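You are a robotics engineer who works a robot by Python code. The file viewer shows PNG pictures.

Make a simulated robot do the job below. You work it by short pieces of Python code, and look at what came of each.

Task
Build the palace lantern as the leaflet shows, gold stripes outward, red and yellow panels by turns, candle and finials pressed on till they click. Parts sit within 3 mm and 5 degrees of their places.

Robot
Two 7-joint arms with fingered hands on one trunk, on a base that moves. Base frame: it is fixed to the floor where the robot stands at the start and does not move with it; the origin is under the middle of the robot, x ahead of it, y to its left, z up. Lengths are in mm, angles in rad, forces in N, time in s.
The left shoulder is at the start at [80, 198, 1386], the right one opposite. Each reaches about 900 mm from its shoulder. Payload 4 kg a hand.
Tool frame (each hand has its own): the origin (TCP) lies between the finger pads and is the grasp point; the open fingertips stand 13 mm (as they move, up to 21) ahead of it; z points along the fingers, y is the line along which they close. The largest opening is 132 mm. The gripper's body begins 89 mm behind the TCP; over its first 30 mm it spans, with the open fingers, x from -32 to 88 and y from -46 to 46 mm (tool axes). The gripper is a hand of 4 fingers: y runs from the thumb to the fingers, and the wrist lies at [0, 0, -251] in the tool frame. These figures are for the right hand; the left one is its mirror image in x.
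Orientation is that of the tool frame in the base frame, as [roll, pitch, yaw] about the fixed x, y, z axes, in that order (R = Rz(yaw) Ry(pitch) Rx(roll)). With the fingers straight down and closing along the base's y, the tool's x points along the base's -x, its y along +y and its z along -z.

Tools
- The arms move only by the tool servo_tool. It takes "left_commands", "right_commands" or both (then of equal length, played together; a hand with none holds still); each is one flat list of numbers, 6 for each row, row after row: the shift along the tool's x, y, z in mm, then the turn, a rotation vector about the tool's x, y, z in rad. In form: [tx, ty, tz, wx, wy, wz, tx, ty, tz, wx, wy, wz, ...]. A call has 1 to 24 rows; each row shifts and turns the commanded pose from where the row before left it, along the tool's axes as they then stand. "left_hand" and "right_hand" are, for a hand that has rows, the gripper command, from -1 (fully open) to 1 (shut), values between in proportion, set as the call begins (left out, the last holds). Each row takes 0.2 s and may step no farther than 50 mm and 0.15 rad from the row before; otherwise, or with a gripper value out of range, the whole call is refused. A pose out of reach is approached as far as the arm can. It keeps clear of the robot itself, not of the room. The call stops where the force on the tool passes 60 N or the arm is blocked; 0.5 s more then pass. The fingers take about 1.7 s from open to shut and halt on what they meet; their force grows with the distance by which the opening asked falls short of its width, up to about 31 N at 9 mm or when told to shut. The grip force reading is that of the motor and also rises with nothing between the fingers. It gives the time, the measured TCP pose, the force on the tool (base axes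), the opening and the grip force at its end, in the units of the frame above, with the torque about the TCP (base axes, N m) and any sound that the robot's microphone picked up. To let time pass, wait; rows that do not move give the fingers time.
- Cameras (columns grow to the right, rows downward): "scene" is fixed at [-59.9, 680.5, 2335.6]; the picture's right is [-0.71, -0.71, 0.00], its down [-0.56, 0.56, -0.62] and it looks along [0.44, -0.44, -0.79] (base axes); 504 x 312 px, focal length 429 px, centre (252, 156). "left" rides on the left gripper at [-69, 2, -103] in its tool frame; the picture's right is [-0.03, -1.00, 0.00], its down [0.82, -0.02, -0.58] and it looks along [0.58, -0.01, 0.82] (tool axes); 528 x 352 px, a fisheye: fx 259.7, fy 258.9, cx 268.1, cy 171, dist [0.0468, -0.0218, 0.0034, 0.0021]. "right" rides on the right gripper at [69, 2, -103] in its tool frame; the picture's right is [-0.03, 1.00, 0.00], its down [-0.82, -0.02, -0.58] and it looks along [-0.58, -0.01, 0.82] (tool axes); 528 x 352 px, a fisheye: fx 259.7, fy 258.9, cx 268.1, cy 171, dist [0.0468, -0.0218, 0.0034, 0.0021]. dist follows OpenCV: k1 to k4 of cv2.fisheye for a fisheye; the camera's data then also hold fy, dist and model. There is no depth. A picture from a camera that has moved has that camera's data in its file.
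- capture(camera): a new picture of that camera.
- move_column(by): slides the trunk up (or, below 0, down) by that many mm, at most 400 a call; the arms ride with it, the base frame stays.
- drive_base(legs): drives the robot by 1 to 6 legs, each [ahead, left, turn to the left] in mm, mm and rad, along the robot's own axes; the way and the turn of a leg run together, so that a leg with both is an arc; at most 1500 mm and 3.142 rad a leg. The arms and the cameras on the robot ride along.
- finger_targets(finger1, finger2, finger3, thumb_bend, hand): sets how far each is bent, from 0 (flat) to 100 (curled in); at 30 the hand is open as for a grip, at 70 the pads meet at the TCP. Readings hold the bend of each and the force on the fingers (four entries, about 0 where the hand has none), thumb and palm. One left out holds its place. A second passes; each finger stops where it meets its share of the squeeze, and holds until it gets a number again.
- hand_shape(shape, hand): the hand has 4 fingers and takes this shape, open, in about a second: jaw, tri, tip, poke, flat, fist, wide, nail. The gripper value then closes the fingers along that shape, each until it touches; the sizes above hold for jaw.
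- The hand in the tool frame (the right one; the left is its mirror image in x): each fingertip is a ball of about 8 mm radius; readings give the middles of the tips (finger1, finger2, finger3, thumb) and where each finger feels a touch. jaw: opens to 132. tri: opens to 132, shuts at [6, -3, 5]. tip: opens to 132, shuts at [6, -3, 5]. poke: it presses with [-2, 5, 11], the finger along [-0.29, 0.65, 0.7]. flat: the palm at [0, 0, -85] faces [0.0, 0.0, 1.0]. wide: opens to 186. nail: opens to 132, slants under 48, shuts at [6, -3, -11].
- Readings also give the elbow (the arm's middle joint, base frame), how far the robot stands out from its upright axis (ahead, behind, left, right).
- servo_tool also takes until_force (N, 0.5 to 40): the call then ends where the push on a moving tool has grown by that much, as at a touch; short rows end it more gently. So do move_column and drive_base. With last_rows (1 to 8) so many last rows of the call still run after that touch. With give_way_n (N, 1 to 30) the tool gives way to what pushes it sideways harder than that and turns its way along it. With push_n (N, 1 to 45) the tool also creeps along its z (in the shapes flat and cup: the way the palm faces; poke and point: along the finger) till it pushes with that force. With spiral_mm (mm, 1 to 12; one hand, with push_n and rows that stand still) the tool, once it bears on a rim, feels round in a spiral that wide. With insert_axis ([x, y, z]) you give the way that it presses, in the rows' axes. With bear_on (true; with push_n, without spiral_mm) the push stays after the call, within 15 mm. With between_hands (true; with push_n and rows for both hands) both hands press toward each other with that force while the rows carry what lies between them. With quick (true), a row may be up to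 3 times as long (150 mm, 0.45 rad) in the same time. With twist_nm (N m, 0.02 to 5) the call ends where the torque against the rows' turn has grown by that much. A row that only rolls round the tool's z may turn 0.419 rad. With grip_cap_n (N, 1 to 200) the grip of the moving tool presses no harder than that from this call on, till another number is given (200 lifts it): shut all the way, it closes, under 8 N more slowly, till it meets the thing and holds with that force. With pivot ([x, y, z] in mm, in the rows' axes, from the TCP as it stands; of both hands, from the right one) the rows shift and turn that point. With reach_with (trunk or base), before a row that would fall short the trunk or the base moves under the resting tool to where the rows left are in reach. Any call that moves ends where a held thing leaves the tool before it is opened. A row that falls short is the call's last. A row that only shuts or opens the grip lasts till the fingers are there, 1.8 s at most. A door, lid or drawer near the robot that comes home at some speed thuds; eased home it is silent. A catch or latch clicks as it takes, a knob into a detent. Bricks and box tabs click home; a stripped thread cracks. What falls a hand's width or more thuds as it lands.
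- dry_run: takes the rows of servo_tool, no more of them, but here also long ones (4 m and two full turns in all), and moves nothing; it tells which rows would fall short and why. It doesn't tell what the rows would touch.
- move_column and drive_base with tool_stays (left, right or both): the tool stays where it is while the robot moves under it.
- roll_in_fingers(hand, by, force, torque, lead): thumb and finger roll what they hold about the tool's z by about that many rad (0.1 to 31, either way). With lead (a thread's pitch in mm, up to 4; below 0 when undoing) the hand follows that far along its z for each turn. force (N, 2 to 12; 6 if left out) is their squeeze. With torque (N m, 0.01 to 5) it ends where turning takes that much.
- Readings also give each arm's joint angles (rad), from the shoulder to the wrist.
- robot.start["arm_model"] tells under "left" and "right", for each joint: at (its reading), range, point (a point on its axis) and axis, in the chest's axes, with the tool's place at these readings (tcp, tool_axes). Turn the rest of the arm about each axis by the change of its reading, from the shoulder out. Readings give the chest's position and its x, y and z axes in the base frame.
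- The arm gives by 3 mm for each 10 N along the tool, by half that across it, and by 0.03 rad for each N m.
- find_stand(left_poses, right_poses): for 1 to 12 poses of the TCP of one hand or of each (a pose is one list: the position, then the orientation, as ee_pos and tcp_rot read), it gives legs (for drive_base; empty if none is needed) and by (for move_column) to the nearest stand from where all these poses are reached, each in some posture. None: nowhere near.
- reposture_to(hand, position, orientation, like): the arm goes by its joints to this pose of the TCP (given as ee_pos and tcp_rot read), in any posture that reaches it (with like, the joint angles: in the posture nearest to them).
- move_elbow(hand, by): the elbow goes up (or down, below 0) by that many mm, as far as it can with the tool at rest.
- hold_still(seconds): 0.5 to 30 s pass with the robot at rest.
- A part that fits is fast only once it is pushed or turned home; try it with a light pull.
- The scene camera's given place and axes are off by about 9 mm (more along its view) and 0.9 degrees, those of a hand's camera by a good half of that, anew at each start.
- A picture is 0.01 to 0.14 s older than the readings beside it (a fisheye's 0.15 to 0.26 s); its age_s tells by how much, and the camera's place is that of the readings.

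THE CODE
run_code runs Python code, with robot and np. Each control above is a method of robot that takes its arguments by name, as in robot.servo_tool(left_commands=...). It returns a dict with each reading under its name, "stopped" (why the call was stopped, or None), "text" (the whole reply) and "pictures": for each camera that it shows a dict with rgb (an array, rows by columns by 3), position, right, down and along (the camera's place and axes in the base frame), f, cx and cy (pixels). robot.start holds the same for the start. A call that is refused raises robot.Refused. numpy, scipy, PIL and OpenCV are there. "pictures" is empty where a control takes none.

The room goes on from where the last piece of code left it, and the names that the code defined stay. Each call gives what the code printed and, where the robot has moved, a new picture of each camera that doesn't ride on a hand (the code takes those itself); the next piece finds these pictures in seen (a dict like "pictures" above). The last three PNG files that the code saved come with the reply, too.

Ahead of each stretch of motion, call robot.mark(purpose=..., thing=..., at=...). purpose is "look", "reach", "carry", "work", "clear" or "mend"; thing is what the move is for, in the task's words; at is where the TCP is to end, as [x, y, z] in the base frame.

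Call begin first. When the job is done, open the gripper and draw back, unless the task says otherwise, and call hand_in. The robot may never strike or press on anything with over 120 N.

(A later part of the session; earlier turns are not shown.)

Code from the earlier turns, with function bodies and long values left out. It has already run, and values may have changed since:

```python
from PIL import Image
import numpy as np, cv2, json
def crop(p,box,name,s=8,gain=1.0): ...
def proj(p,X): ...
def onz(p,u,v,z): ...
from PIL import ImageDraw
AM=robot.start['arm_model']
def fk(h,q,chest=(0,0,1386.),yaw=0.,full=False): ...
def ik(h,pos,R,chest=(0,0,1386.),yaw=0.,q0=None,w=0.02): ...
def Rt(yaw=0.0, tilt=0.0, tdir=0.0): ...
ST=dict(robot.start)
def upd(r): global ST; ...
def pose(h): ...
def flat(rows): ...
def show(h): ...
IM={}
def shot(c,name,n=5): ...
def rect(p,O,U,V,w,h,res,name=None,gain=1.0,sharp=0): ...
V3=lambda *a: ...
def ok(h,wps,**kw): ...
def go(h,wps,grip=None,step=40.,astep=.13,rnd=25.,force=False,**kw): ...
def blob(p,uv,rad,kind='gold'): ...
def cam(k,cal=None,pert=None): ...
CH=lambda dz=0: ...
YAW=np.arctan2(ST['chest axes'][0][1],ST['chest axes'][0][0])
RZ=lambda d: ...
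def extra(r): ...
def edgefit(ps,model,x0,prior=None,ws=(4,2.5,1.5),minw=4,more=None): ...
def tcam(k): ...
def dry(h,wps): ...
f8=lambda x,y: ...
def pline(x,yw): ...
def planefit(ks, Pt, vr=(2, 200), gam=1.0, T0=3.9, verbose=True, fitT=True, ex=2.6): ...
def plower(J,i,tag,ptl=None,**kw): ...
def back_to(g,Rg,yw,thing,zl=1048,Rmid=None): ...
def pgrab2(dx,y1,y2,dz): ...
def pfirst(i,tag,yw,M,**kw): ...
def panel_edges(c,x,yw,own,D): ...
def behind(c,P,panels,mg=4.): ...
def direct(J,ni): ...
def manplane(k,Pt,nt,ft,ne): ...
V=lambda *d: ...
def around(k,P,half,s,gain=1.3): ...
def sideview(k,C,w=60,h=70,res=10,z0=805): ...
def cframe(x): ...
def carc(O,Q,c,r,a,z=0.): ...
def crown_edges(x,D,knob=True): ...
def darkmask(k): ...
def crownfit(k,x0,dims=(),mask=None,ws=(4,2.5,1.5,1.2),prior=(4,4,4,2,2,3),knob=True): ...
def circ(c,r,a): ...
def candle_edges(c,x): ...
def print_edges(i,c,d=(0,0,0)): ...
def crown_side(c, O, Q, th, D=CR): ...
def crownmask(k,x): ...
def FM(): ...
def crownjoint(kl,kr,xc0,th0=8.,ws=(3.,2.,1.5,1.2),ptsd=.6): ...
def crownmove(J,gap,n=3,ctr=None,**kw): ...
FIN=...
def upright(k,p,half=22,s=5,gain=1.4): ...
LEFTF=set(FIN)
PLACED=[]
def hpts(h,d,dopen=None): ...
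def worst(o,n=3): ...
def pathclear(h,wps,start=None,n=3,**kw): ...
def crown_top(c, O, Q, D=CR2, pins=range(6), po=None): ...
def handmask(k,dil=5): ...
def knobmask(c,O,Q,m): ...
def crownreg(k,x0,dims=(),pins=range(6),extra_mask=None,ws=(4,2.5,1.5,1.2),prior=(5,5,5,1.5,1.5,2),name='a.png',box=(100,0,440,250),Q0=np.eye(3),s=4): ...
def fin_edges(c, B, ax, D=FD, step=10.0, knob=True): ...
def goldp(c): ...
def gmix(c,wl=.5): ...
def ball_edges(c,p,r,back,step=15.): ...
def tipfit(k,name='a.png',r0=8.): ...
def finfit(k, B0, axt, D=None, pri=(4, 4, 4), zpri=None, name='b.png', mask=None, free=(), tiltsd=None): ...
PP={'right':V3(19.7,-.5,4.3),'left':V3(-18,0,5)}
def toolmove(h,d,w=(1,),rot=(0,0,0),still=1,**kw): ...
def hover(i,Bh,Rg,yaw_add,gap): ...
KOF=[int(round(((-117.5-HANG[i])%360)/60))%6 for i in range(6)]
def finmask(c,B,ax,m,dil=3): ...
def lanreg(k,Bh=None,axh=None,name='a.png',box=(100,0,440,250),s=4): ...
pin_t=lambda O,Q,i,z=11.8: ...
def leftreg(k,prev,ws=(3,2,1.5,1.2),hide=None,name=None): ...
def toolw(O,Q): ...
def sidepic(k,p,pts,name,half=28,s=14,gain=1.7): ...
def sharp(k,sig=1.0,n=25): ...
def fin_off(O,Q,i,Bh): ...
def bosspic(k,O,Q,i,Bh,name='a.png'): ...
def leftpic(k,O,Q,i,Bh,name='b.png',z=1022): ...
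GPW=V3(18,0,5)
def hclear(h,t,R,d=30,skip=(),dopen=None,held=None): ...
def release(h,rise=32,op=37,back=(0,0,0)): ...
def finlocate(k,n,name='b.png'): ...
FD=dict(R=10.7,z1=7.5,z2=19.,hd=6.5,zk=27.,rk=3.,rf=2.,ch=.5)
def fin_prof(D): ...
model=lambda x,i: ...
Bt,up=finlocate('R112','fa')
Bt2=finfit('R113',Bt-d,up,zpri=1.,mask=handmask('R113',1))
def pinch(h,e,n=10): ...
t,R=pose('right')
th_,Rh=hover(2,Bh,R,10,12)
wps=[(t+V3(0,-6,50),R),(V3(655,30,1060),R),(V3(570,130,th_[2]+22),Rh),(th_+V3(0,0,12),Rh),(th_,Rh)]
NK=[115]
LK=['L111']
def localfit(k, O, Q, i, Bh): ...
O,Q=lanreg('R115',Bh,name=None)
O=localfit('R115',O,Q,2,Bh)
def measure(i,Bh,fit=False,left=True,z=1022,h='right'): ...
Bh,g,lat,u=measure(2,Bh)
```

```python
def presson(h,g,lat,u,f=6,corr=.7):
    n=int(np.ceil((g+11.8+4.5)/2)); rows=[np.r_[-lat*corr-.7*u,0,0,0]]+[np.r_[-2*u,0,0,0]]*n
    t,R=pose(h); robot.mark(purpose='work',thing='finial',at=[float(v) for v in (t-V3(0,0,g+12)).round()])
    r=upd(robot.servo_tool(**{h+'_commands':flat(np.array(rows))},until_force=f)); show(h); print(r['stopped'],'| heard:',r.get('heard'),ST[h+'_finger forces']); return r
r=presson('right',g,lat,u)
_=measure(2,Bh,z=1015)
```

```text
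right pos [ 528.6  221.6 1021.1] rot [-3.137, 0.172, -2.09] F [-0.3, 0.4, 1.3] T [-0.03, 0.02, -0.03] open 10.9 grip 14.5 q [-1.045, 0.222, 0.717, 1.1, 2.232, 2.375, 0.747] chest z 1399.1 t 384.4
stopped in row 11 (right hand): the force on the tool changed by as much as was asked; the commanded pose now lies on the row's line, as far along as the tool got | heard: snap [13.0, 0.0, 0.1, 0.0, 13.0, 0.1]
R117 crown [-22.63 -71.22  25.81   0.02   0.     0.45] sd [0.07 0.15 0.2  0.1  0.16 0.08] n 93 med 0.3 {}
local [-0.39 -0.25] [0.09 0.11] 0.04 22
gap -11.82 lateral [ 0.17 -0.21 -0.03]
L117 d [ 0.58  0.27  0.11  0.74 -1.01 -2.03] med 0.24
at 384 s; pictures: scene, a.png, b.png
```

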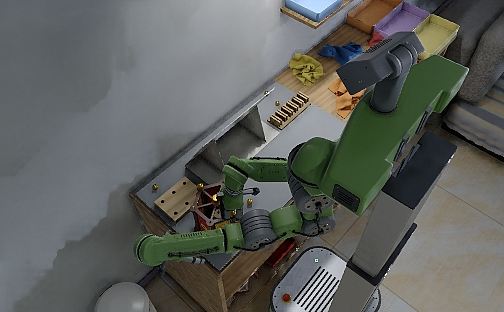

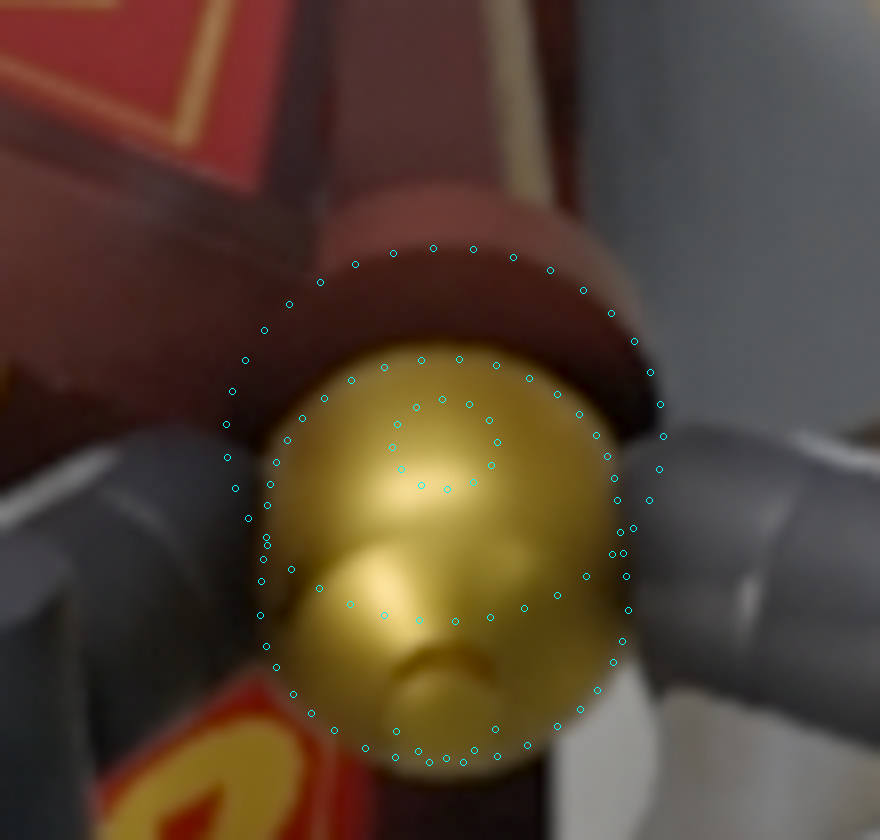

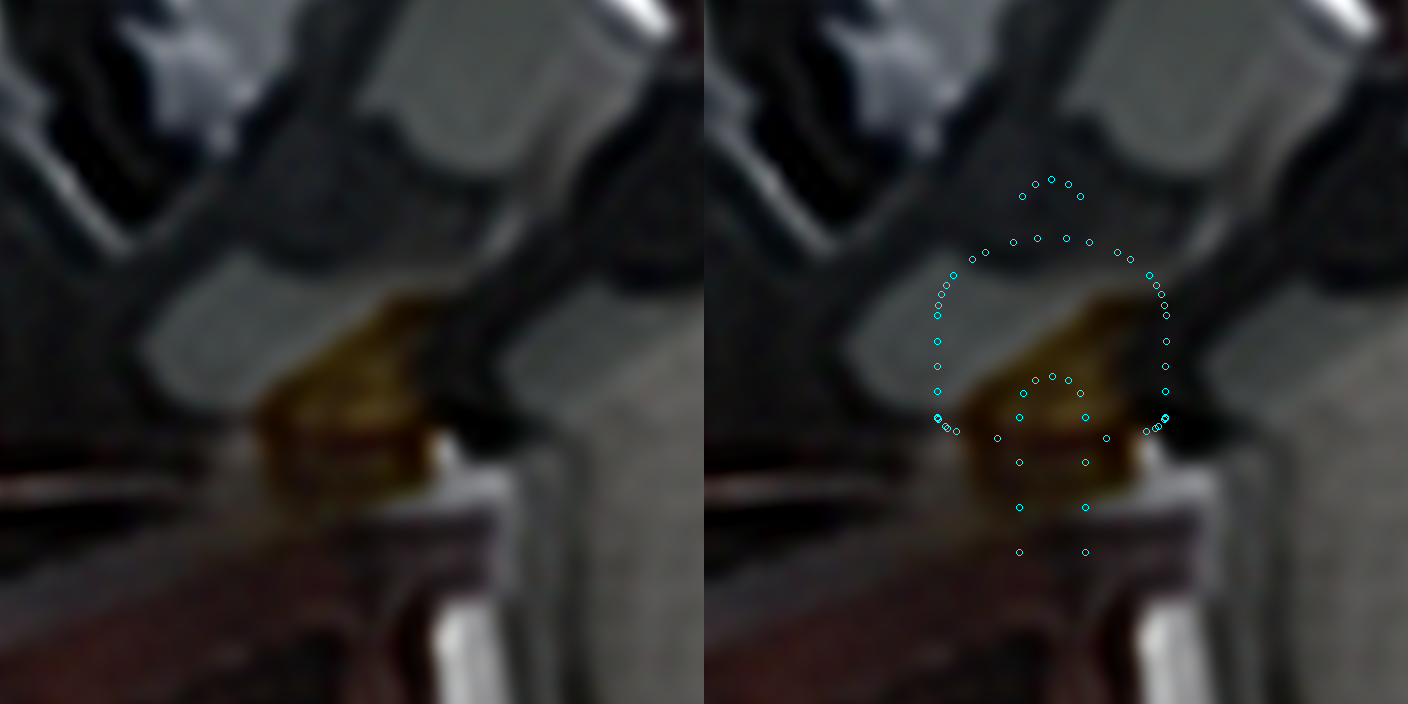

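```python
PLACED.append(2); release('right',36)
FIN['fb']=V3(598.8,51.2,824); Rg=Rt(88,10,88); tg=FIN['fb']-Rg@GPW; t,R=pose('right')
wps=[(t+V3(8,-30,10),R),(V3(592,35,1050),Rg),(tg+V3(0,-14,110),Rg),(tg+V3(0,-4,42),Rg)]
okk=ok('right',wps,rnd=50); pc=pathclear('right',wps,d=26,n=5); print(okk,pc,dry('right',wps))
shot('left','L118',10); leftreg('L118',LK[0]); LK[0]='L118'; NK[0]=119; crop(cam('L118'),(160,180,360,320),'c.png',6,1.8)
if okk and pc[0][1]>=10:
    robot.mark(purpose='reach',thing='finial',at=[float(v) for v in tg.round()])
    go('right',wps,rnd=50)
    shot('right','R118'); Bt,up=finlocate('R118','fb'); d=Bt+14*up-PP['right']; print(d); crop(cam('R118'),(0,0,528,352),'a.png',2,1.3)
```

```text
right pos [ 527.1  220.2 1057. ] rot [-3.137, 0.173, -2.09] F [0.2, 0.2, -0.2] T [0.0, -0.02, 0.0] open 36.2 grip 0.1 q [-1.045, 0.215, 0.822, 1.068, 2.138, 2.503, 0.653] chest z 1399.2 t 386.6
[[17.9, 25.7, 5.2], [-18.4, 26.5, 4.8], [-17.9, -25.8, 5.6], [18.1, -26.3, 5.2]] [0.0, 0.0, 0.1, 0.1, 0.0, 0.0]
True [('p2', 19), ('fb', 27), ('lantern', 29), ('knob', 30), ('p1', 33)] every row is in reach
L118 d [ 0.08  0.41 -0.2  -1.96  0.46 -1.05] med 0.27
right pos [599.7  62.8 872. ] rot [3.133, 0.176, -1.611] F [-0.7, 0.3, -1.0] T [-0.02, 0.02, 0.01] open 36.6 grip 0.0 q [-0.653, -0.117, 0.646, 1.21, 2.625, 1.976, 0.138] chest z 1399.4 t 388.9
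 err [ 0.31 -1.25 -2.05] [ 0.1   0.48 -0.22]
R118 foot in tool [22.19 -0.88 60.61] sd [0.19 0.07 0.58] med 0.17
world [599.52  50.84 808.91]
[ 0.02 -0.27 41.33]
at 389 s; pictures: scene, c.png, b.png, a.png
```

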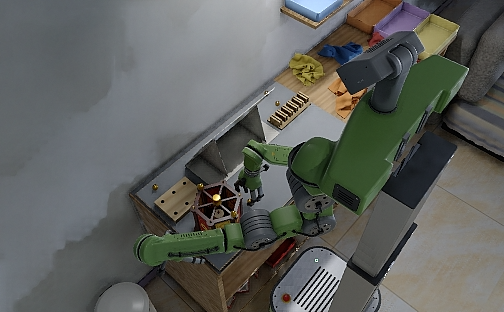

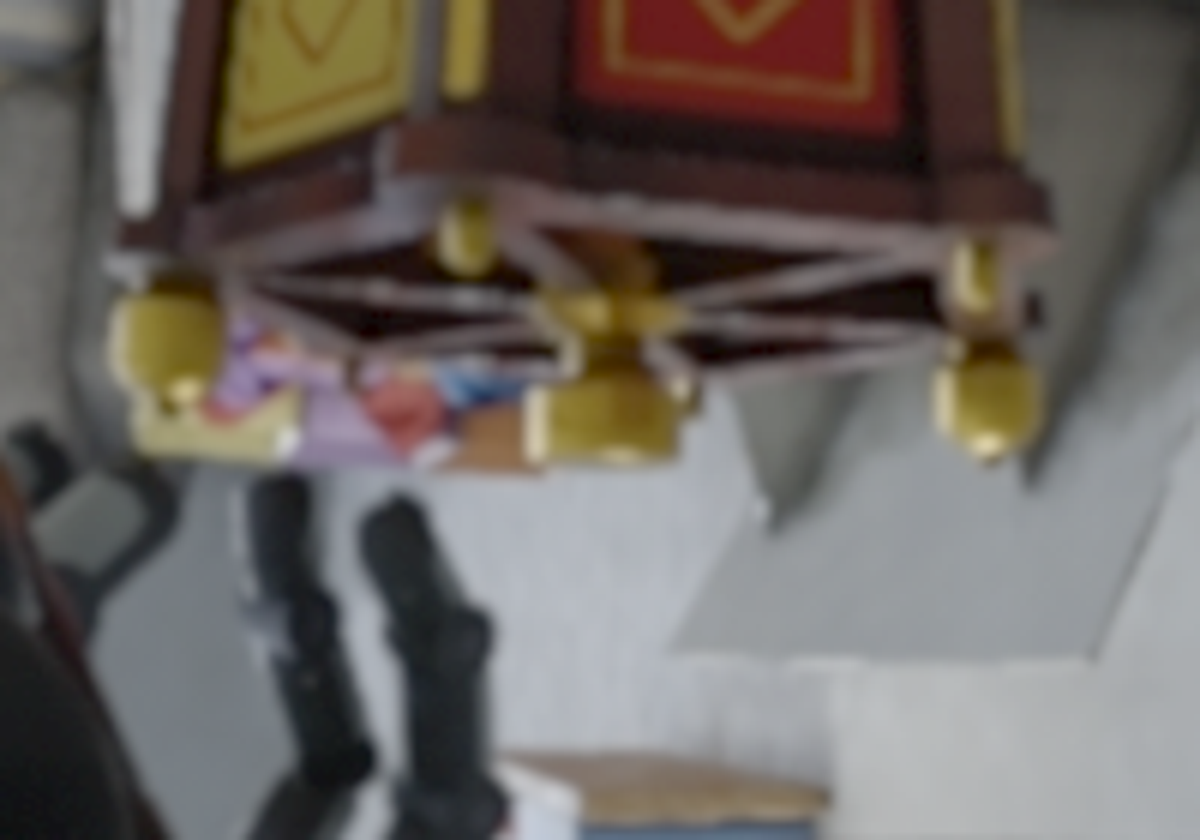

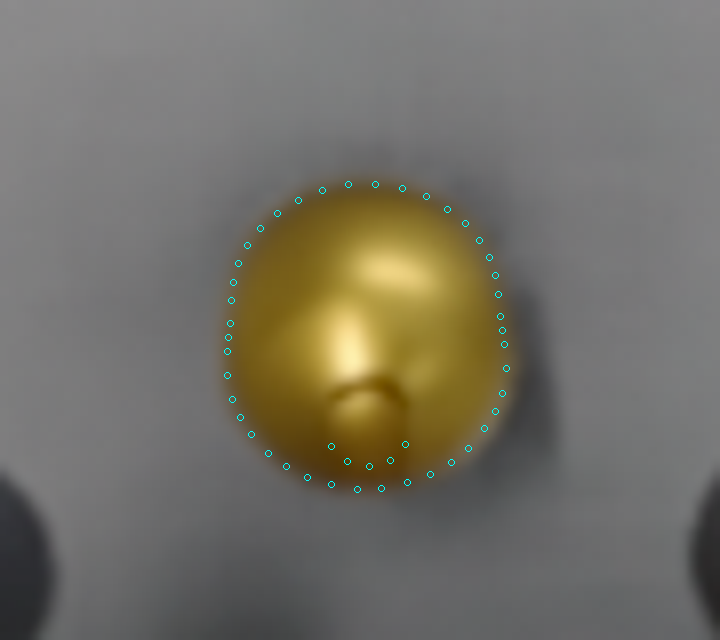

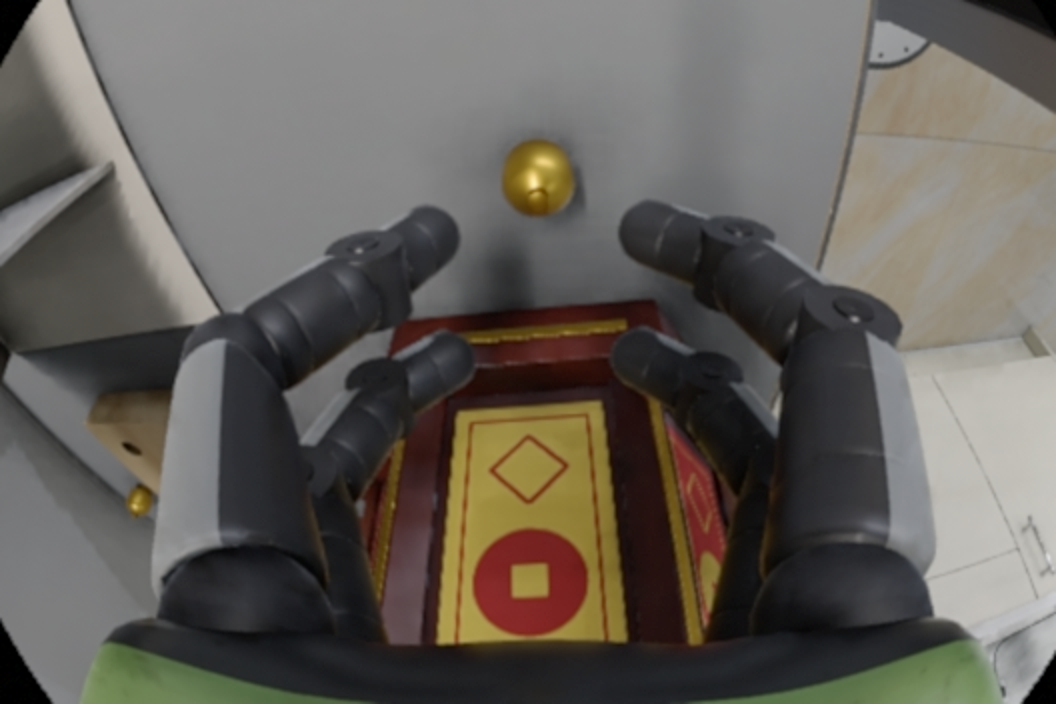

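```python
toolmove('right',d+V3(1.,0,-1.),(2,3,3,2,1))
shot('right','R119'); NK[0]=120; Bt2=finfit('R119',Bt-d,up,zpri=1.,mask=handmask('R119',1)); e=Bt2+14*up-PP['right']; print('pinch error',e); crop(cam('R119'),(130,30,400,230),'a.png',4,1.3)
```

```text
right pos [599.8  70.5 831.8] rot [3.136, 0.177, -1.613] F [0.1, 0.4, 0.1] T [-0.01, 0.01, 0.01] open 36.6 grip 0.0 q [-0.665, -0.049, 0.538, 1.134, 2.704, 1.812, 0.216] chest z 1399.4 t 391.1
R119 foot in tool [23.29  1.05 17.79] sd [0.18 0.07 0.41] med 0.23
pinch error [ 1.12  1.66 -1.48]
at 391 s; pictures: scene, b.png, a.png
```

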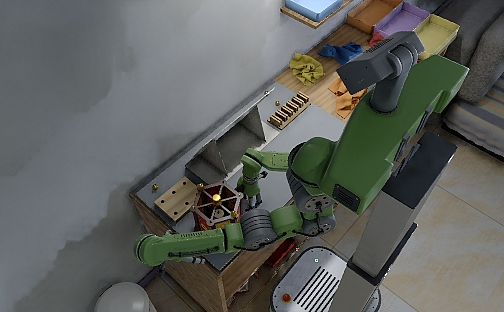

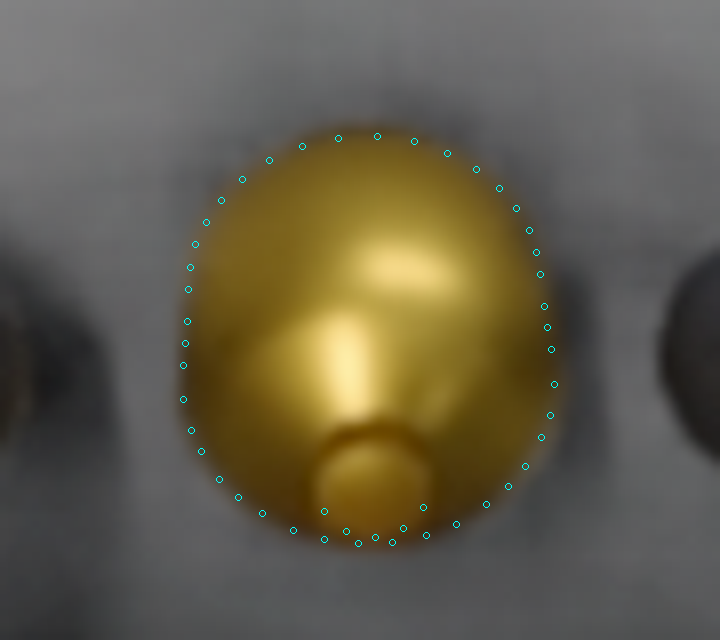

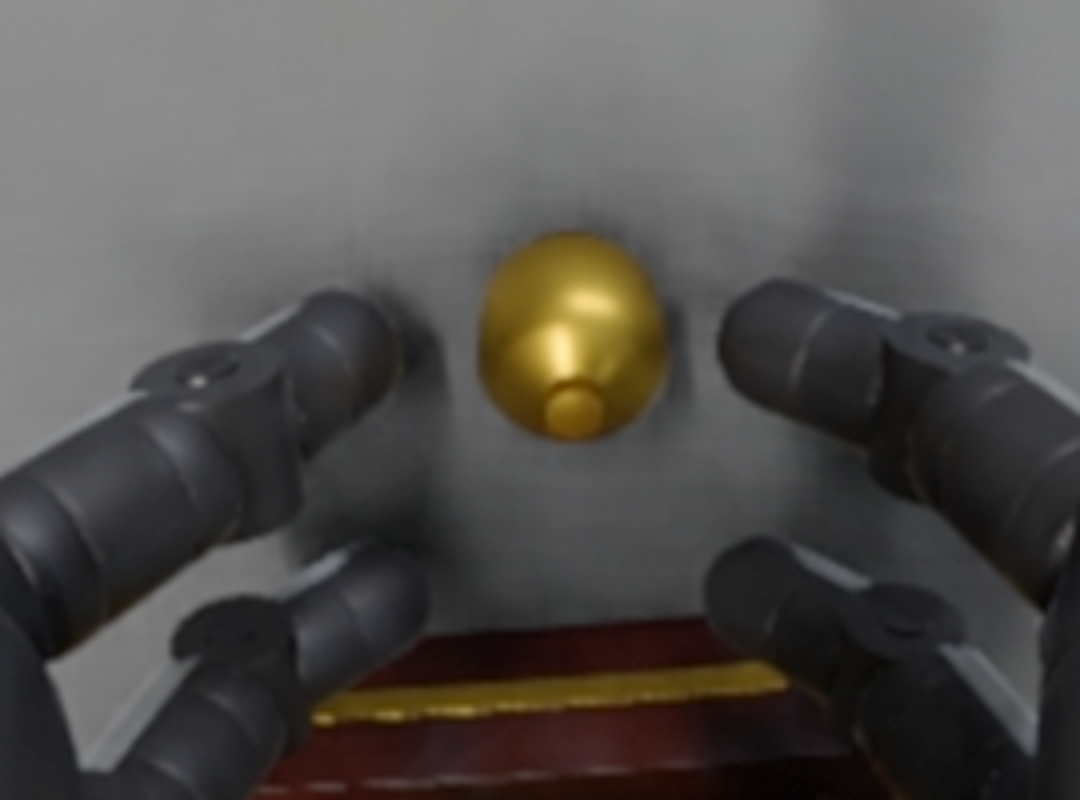

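```python
pinch('right',(.9,1.3,-.8))
shot('right','R120'); NK[0]=121; Bh=finfit('R120',Bt2-V3(1,1,-.3),up,zpri=.5,mask=handmask('R120',-2))
t,R=pose('right'); th_,Rh=hover(1,Bh,R,-12,11)
wps=[(t+V3(0,-8,50),R),(V3(590,55,th_[2]+18),RZ(-6)@R),(th_+V3(0,0,18),Rh),(th_,Rh)]
print(ok('right',wps,rnd=40),pathclear('right',wps,d=16,skip=('fb',),held=Bh+14*up,n=5))
```

```text
{'left_mean force': [-0.08, -0.08, -0.08], 'right_mean force': [0.27, -0.12, 0.21]} []
right pos [600.6  69.6 833.2] rot [3.136, 0.177, -1.613] F [0.3, -0.1, 0.1] T [0.0, -0.01, 0.0] open 9.9 grip 15.2 q [-0.665, -0.051, 0.539, 1.138, 2.702, 1.815, 0.216] chest z 1399.4 t 393.5
[[18.3, 15.7, 4.9], [-17.4, 7.0, 3.9], [-17.8, -4.9, 4.7], [18.7, -15.4, 4.3]] [13.9, 0.1, 0.0, 0.0, 14.0, 0.0] [[17.8, 11.3, 4.8], None, None, [18.0, -9.7, 5.6]]
R120 foot in tool [23.25 -0.4  17.81] sd [0.17 0.11 0.39] med 0.18
True [('counter', 3), ('p1', 10), ('lantern', 23), ('knob', 24), ('p2', 36)]
at 394 s; pictures: scene, b.png
```

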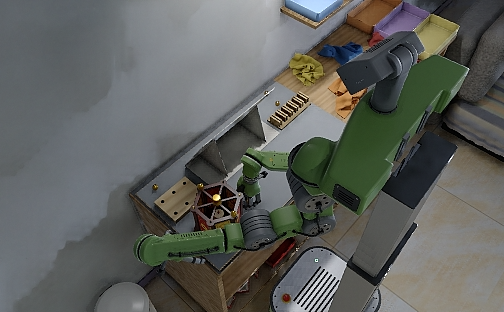

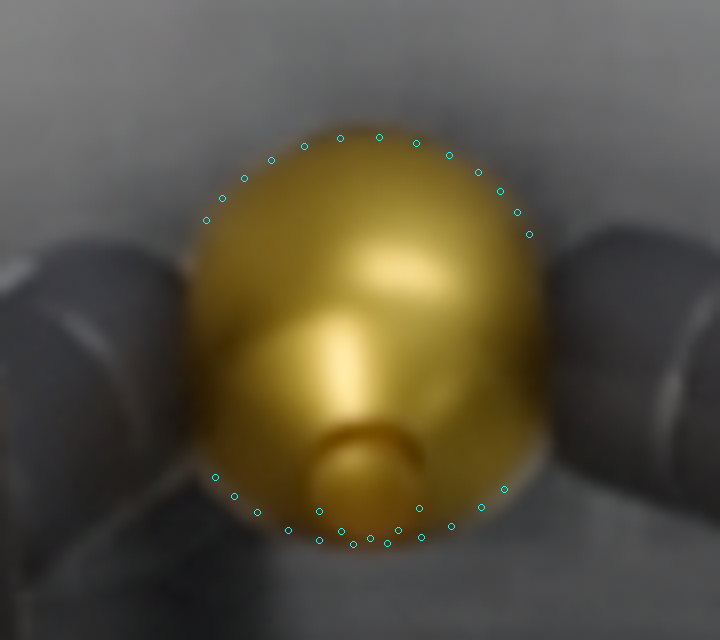

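```python
robot.mark(purpose='carry',thing='finial',at=[float(v) for v in (th_-V3(0,0,23)).round()])
go('right',wps,rnd=40); print(ST['right_fingertips'],ST['right_finger forces']); LEFTF.discard('fb')
Bh,g,lat,u=measure(1,Bh,True,z=1028)
```

```text
right pos [ 566.1  152.6 1046.3] rot [3.133, 0.177, -1.822] F [0.3, -0.2, -0.8] T [0.04, 0.0, -0.01] open 9.8 grip 15.1 q [-0.871, 0.023, 0.955, 1.129, 2.211, 2.529, 0.229] chest z 1402.3 t 396.0
 err [-2.57 -0.27  1.18] [0.04 0.16 0.06]
[[18.3, 15.7, 4.9], [-17.4, 7.0, 3.9], [-17.8, -4.9, 4.7], [17.9, -14.7, 4.1]] [13.9, 0.1, 0.0, 0.1, 14.0, 0.0]
R121 crown [-54.01 -22.77  57.13   0.3   -0.46   0.17] sd [0.4  0.41 0.37 0.27 0.19 0.27] n 33 med 0.16 {}
local [-0.52  0.03] [0.08 0.09] 0.1 32
R121 foot in tool [23.62 -0.43 17.79] sd [0.14 0.12 0.31] med 0.13
gap 14.37 lateral [ 0.45  2.4  -0.04]
L121 d [-0.72 -0.   -0.33  0.88 -0.25  3.11] med 0.27
at 396 s; pictures: scene, a.png, b.png
```

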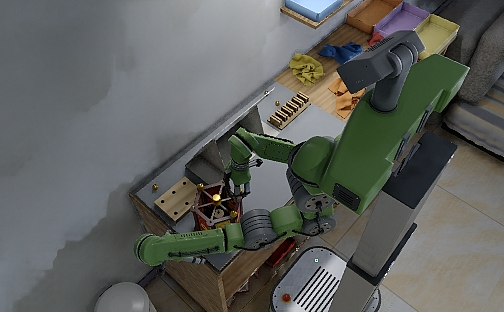

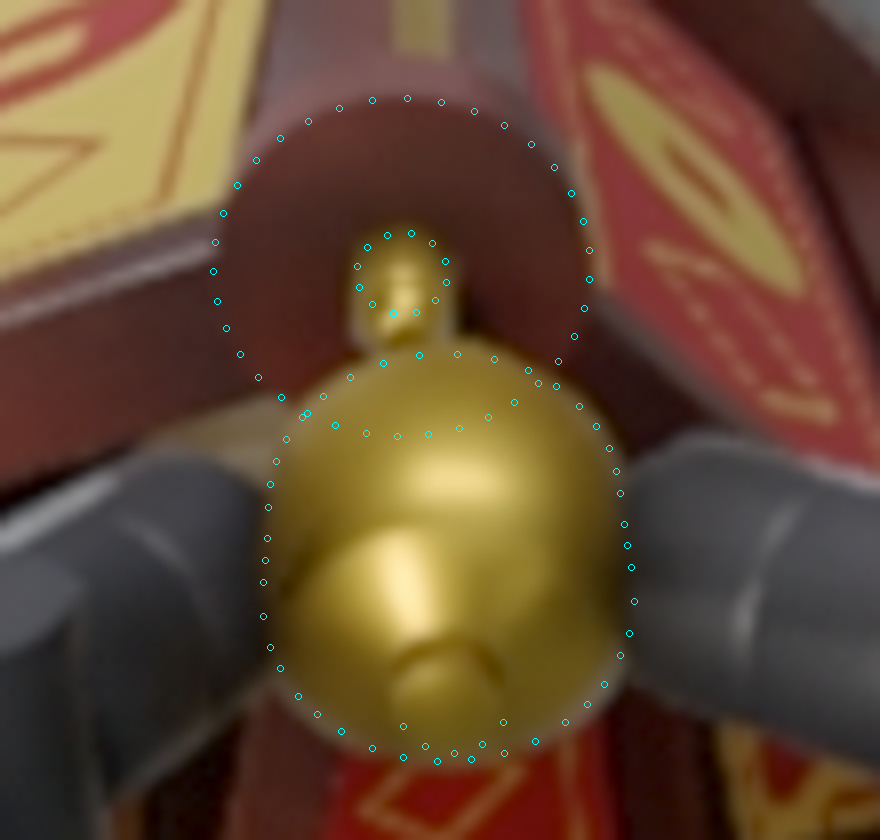

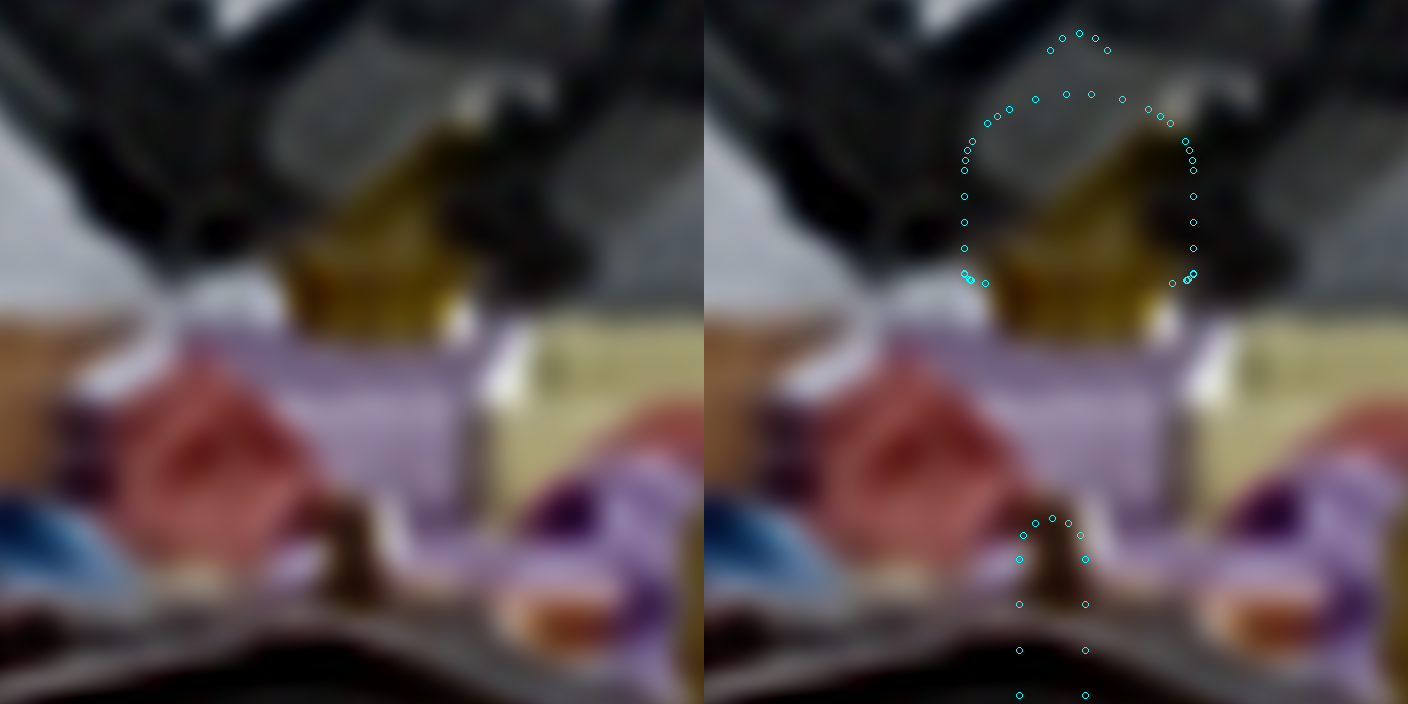

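```python
toolmove('right',-lat*.6-(g-3.)*u,(2,2,1))
Bh,g,lat,u=measure(1,Bh)
```

```text
right pos [ 567.7  153.9 1034.5] rot [3.132, 0.181, -1.821] F [-0.4, -1.0, -0.9] T [0.04, 0.0, -0.03] open 9.8 grip 15.0 q [-0.866, 0.028, 0.911, 1.15, 2.248, 2.484, 0.257] chest z 1402.3 t 396.8
R122 crown [-56.82 -22.03  45.5    0.14  -0.04   0.08] sd [0.21 0.14 0.27 0.26 0.14 0.1 ] n 46 med 0.17 {}
local [-0.09  0.22] [0.08 0.1 ] 0.11 27
gap 1.6 lateral [ 0.99  1.66 -0.16]
L122 d [ 0.24 -0.44  0.42  0.09 -0.15 -1.26] med 0.26
at 397 s; pictures: scene, a.png, b.png
```

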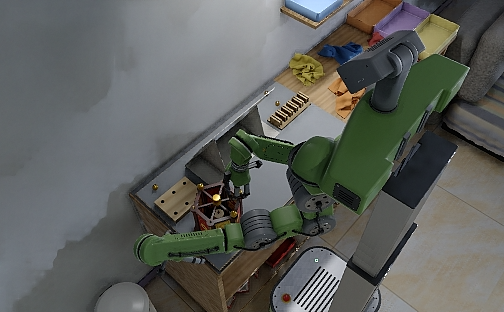

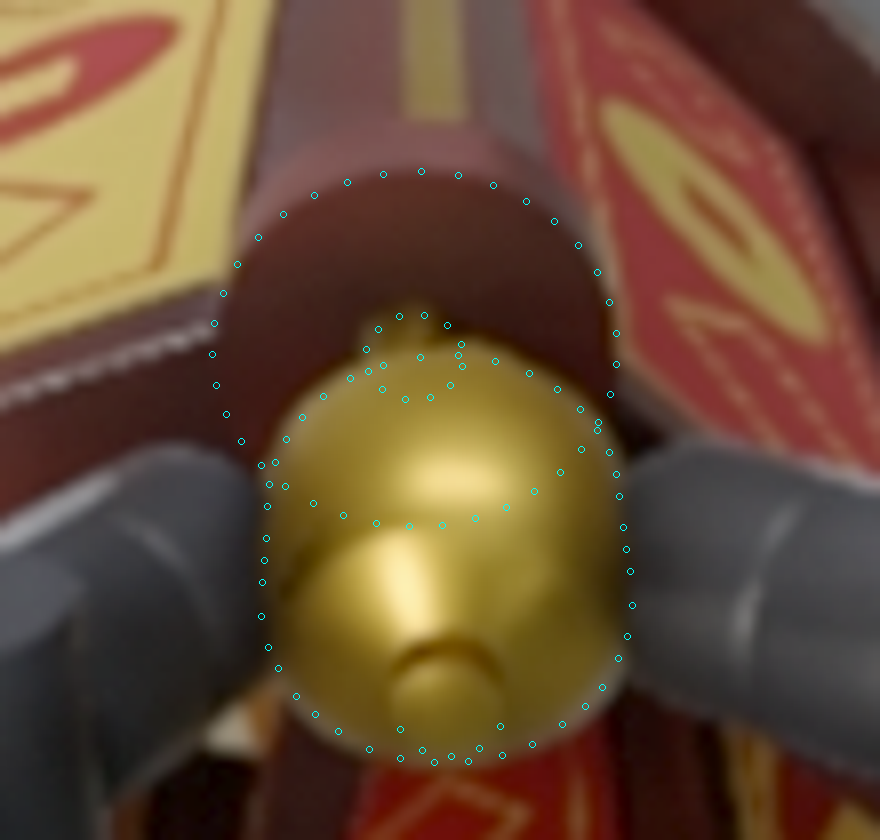

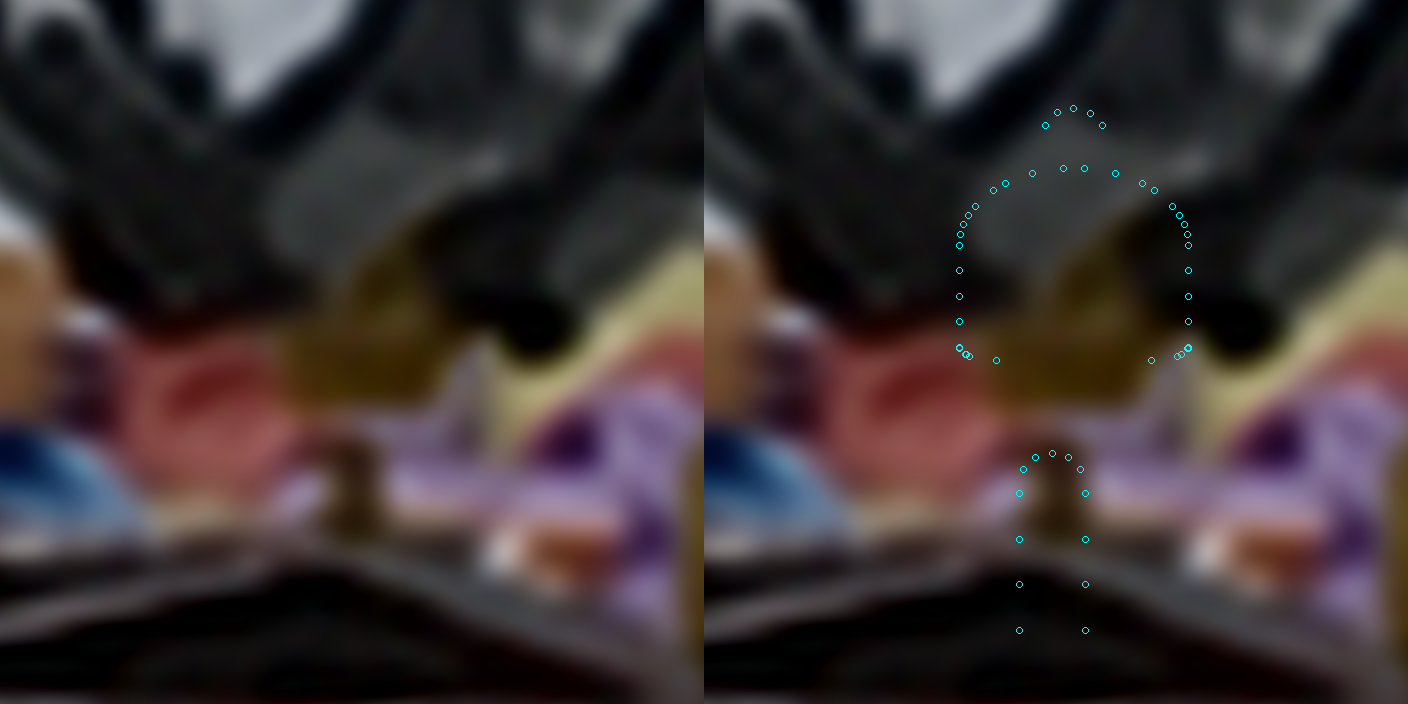

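```python
def presson(h,g,lat,u,f=6,corr=.7,d0=.7):
    n=int(np.ceil((g+11.8+5)/2)); rows=[np.r_[-lat*corr-d0*u,0,0,0]]+[np.r_[-2*u,0,0,0]]*n
    t,R=pose(h); robot.mark(purpose='work',thing='finial',at=[float(v) for v in (t-V3(0,0,g+12)).round()])
    r=upd(robot.servo_tool(**{h+'_commands':flat(np.array(rows))},until_force=f)); show(h); print(r['stopped'],'| heard:',r.get('heard'),ST[h+'_finger forces']); return r
r=presson('right',g+.8,lat,u,corr=.9,d0=0)
_=measure(1,Bh,z=1015)
```

```text
right pos [ 570.4  151.7 1023.2] rot [3.134, 0.177, -1.821] F [-0.8, 0.5, 1.6] T [-0.01, 0.04, 0.02] open 10.0 grip 14.8 q [-0.86, 0.033, 0.871, 1.162, 2.278, 2.442, 0.281] chest z 1402.2 t 399.2
stopped in row 9 (right hand): the force on the tool changed by as much as was asked; the commanded pose now lies on the row's line, as far along as the tool got | heard: snap [15.0, 0.0, 0.0, 0.1, 14.4, 0.1]
R123 crown [-58.97 -20.05  33.87  -0.01  -0.27   0.06] sd [0.22 0.15 0.28 0.22 0.13 0.1 ] n 51 med 0.2 {}
local [-0.13  0.53] [0.07 0.08] 0.08 22
gap -9.96 lateral [ 1.13 -0.4  -0.2 ]
L123 d [ 0.33 -1.15 -0.24  1.46 -1.1  -0.56] med 0.27
at 399 s; pictures: scene, a.png, b.png
```

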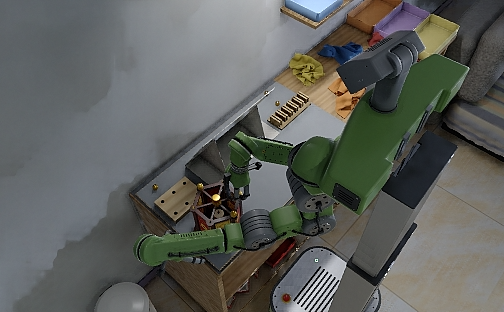

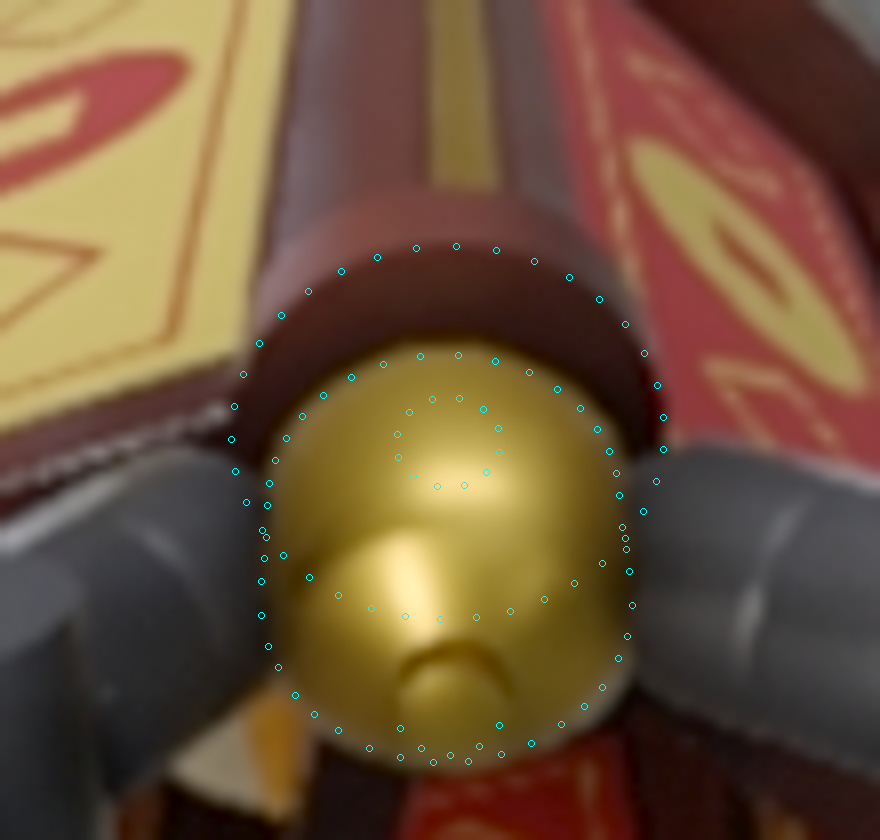

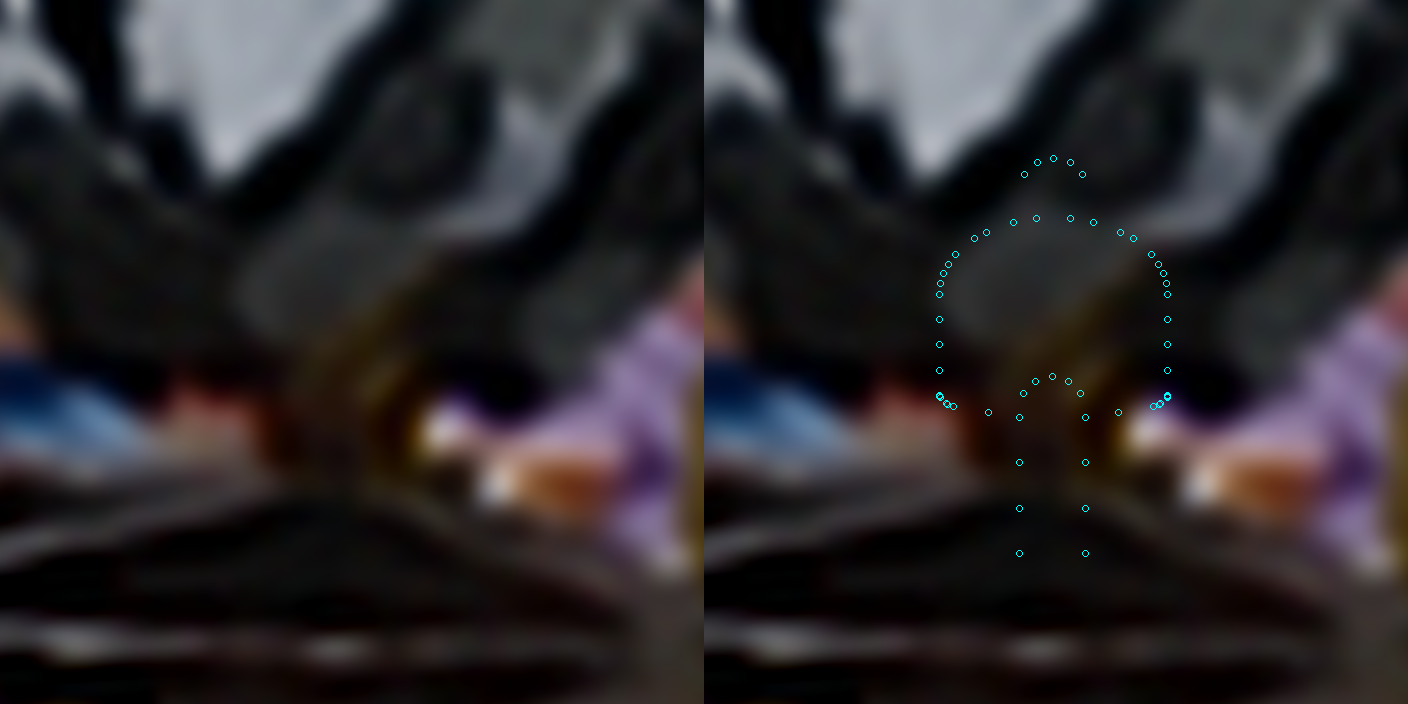

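```python
PLACED.append(1)
FIN['fe']=V3(980.2,-445.4,824); FIN['ff']=V3(895,-433.5,824); FIN['fd']=V3(930,281,824)
for k in('R8','R9','R96','R102','R112','R118'):
    for n in('ff','fd'):
        c=cam(k); uv=proj(c,FIN[n][None])[0]
        if 8<uv[0]<520 and 5<uv[1]<305 and (FIN[n]-c['position'])@c['along']>0:
            try: b=blob(c,uv,int(16*260/np.linalg.norm(FIN[n]-c['position']))+4); print(k,n,onz(c,*b,824),round(np.linalg.norm(FIN[n]-c['position'])))
            except Exception as e: print(k,n,'none')
qr=np.array(ST['right_joint angles']); ql=np.array(ST['left_joint angles']); print(CH(0),ST['chest position'])
def ikrep(h,t,R,dz,q0):
    qq,e=ik(h,t,R,CH(dz),YAW,q0); pts=fk(h,qq,CH(dz),YAW,True)[2]; rg=np.array(AM[h]['range']); return qq,e,pts,float(np.minimum(qq-rg[:,0],rg[:,1]-qq).min())
for n,yw in(('ff',-15),('fe',-15)):
  for tl in(20,25,30,35):
    R=Rt(yw,tl,yw); t=FIN[n]-R@GPW; o=hclear('right',t,R,26,skip=(n,'ff')); o.pop('counter'); s=''
    for dz in(0,-40,-80,-120,-160,-200):
        qq,e,pts,m=ikrep('right',t,R,dz,np.array([.1,.3,.3,.6,2.5,1.5,.5])); s+=f' | {dz}: e{e:.0f} d{np.linalg.norm(pts[5]-pts[1]):.0f}'
    print(n,tl,worst(o,2),s)
for yw in(10,-15):
  for tl in(20,25,30,35,40):
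    R=Rt(180+yw,tl,yw); t=FIN['fd']-R@V3(-18,0,5); o=hclear('left',t,R,26,skip=('fd',)); o.pop('counter'); s=''
    for dz in(0,-40,-80,-120,-160):
        qq,e,pts,m=ikrep('left',t,R,dz,np.array([.1,.3,.3,.6,2.5,1.5,-.5])); s+=f' | {dz}: e{e:.0f} d{np.linalg.norm(pts[5]-pts[1]):.0f}'
    print('fd',yw,tl,worst(o,2),s)
```

```text
R8 ff [ 896.15 -431.97  824.  ] 224
R9 ff [ 895.27 -428.01  824.  ] 180
R96 ff [ 874.47 -431.05  824.  ] 347
R112 fd [905.23 261.03 824.  ] 460
R118 fd [916.43 267.15 824.  ] 473
[ 204.8  -60.4 1402.2] [204.8, -60.4, 1402.2]
ff 20 [('prack', -7), ('fe', 35)]  | 0: e4 d642 | -40: e0 d625 | -80: e0 d608 | -120: e0 d592 | -160: e0 d579 | -200: e0 d569
ff 25 [('prack', -9), ('fe', 37)]  | 0: e4 d630 | -40: e0 d610 | -80: e0 d592 | -120: e0 d575 | -160: e0 d561 | -200: e0 d550
ff 30 [('prack', -10), ('fe', 39)]  | 0: e6 d618 | -40: e0 d597 | -80: e0 d577 | -120: e0 d560 | -160: e0 d545 | -200: e0 d532
ff 35 [('prack', -10), ('fe', 41)]  | 0: e9 d608 | -40: e3 d586 | -80: e0 d565 | -120: e0 d547 | -160: e0 d530 | -200: e0 d517
fe 20 [('wall', 13), ('prack', 36)]  | 0: e59 d647 | -40: e44 d647 | -80: e30 d647 | -120: e19 d647 | -160: e10 d647 | -200: e3 d647
fe 25 [('wall', 14), ('prack', 28)]  | 0: e50 d647 | -40: e33 d647 | -80: e19 d647 | -120: e7 d646 | -160: e0 d643 | -200: e0 d633
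fe 30 [('wall', 16), ('prack', 18)]  | 0: e41 d647 | -40: e24 d647 | -80: e11 d645 | -120: e0 d638 | -160: e0 d625 | -200: e0 d615
fe 35 [('prack', 9), ('wall', 17)]  | 0: e32 d647 | -40: e17 d647 | -80: e8 d638 | -120: e1 d624 | -160: e0 d610 | -200: e0 d598
fd 10 20 [('wall', 31), ('rack', 33)]  | 0: e37 d647 | -40: e21 d647 | -80: e8 d647 | -120: e0 d643 | -160: e0 d631
fd 10 25 [('rack', 30), ('wall', 32)]  | 0: e28 d647 | -40: e12 d646 | -80: e0 d640 | -120: e0 d625 | -160: e0 d612
fd 10 30 [('rack', 27), ('wall', 33)]  | 0: e20 d647 | -40: e9 d640 | -80: e0 d625 | -120: e0 d609 | -160: e0 d595
fd 10 35 [('rack', 23), ('wall', 35)]  | 0: e16 d647 | -40: e9 d630 | -80: e3 d612 | -120: e0 d595 | -160: e0 d580
fd 10 40 [('rack', 14), ('p5', 36)]  | 0: e12 d640 | -40: e11 d621 | -80: e6 d601 | -120: e0 d583 | -160: e0 d567
fd -15 20 [('wall', 27), ('rack', 30)]  | 0: e53 d646 | -40: e39 d643 | -80: e26 d641 | -120: e15 d638 | -160: e4 d635
fd -15 25 [('rack', 27), ('wall', 28)]  | 0: e53 d644 | -40: e41 d639 | -80: e30 d632 | -120: e19 d625 | -160: e9 d618
fd -15 30 [('rack', 24), ('wall', 30)]  | 0: e56 d642 | -40: e46 d632 | -80: e37 d621 | -120: e27 d611 | -160: e18 d602
fd -15 35 [('rack', 21), ('wall', 31)]  | 0: e61 d640 | -40: e54 d624 | -80: e45 d611 | -120: e36 d598 | -160: e28 d588
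fd -15 40 [('rack', 14), ('wall', 33)]  | 0: e67 d637 | -40: e62 d616 | -80: e54 d600 | -120: e46 d586 | -160: e38 d574
at 399 s; pictures: none, as the robot has not moved
```

```python
L=[]
for k in IM:
    if not k.startswith('R') or k.endswith('s'): continue
    c=cam(k); p=V3(870,-433,850); uv=proj(c,p[None])[0]; dd_=np.linalg.norm(p-c['position'])
    if 10<uv[0]<515 and 5<uv[1]<300 and (p-c['position'])@c['along']>0 and dd_<400: L.append((round(dd_),k,c['position'].round(),uv.round()))
for a in sorted(L,key=lambda a:a[0]): print(a)
```

```text
(171, 'R9', array([ 973., -416.,  985.]), array([332., 209.]))
(171, 'R10', array([ 974., -416.,  985.]), array([333., 210.]))
(212, 'R8', array([ 979., -410., 1031.]), array([333., 178.]))
(250, 'R53', array([ 751., -425., 1070.]), array([255., 140.]))
(252, 'R52', array([ 751., -425., 1071.]), array([256., 138.]))
(255, 'R69', array([ 751., -460., 1073.]), array([292., 139.]))
(261, 'R74', array([ 750., -499., 1072.]), array([332., 139.]))
(262, 'R59', array([ 746., -380., 1075.]), array([212., 139.]))
(263, 'R64', array([ 708., -339., 1035.]), array([164.,  95.]))
(276, 'R86', array([ 755., -539., 1078.]), array([369., 134.]))
(278, 'R68', array([ 755., -462., 1102.]), array([292., 122.]))
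(288, 'R51', array([ 751., -424., 1112.]), array([256., 122.]))
(289, 'R58', array([ 750., -379., 1107.]), array([216., 122.]))
(293, 'R73', array([ 753., -501., 1110.]), array([327., 120.]))
(302, 'R85', array([ 752., -541., 1106.]), array([362., 126.]))
(304, 'R63', array([ 686., -342., 1075.]), array([180.,  86.]))
(313, 'R96', array([ 596., -479.,  993.]), array([181., 283.]))
(342, 'R11', array([ 973., -415., 1175.]), array([314., 120.]))
(383, 'R4', array([ 671., -486., 1173.]), array([226., 114.]))
at 399 s; pictures: none, as the robot has not moved
```

```python
ims=[]
for k in('R8','R11','R86'):
    a=rect(cam(k),V3(1000,-370,851),V3(0,-1,0),V3(-1,0,0),130,170,3.5,gain=1.4); im=Image.fromarray(a); dr=ImageDraw.Draw(im)
    for x_ in range(840,1001,20): dr.line([(0,(1000-x_)*3.5),(12,(1000-x_)*3.5)],fill=(0,255,255)); dr.text((14,(1000-x_)*3.5-5),str(x_),fill=(0,255,255))
    for y_ in range(-380,-500,-20): dr.text(((-370-y_)*3.5-12,2),str(y_),fill=(0,255,255)); dr.line([((-370-y_)*3.5,14),((-370-y_)*3.5,24)],fill=(0,255,255))
    ims.append(np.array(im))
Image.fromarray(np.concatenate(ims,1)).save('a.png'); crop(cam('R8'),(150,40,480,300),'b.png',4,1.3); crop(cam('R96'),(100,200,300,330),'c.png',6,1.3)
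```

```text
at 399 s; pictures: a.png, b.png, c.png
```

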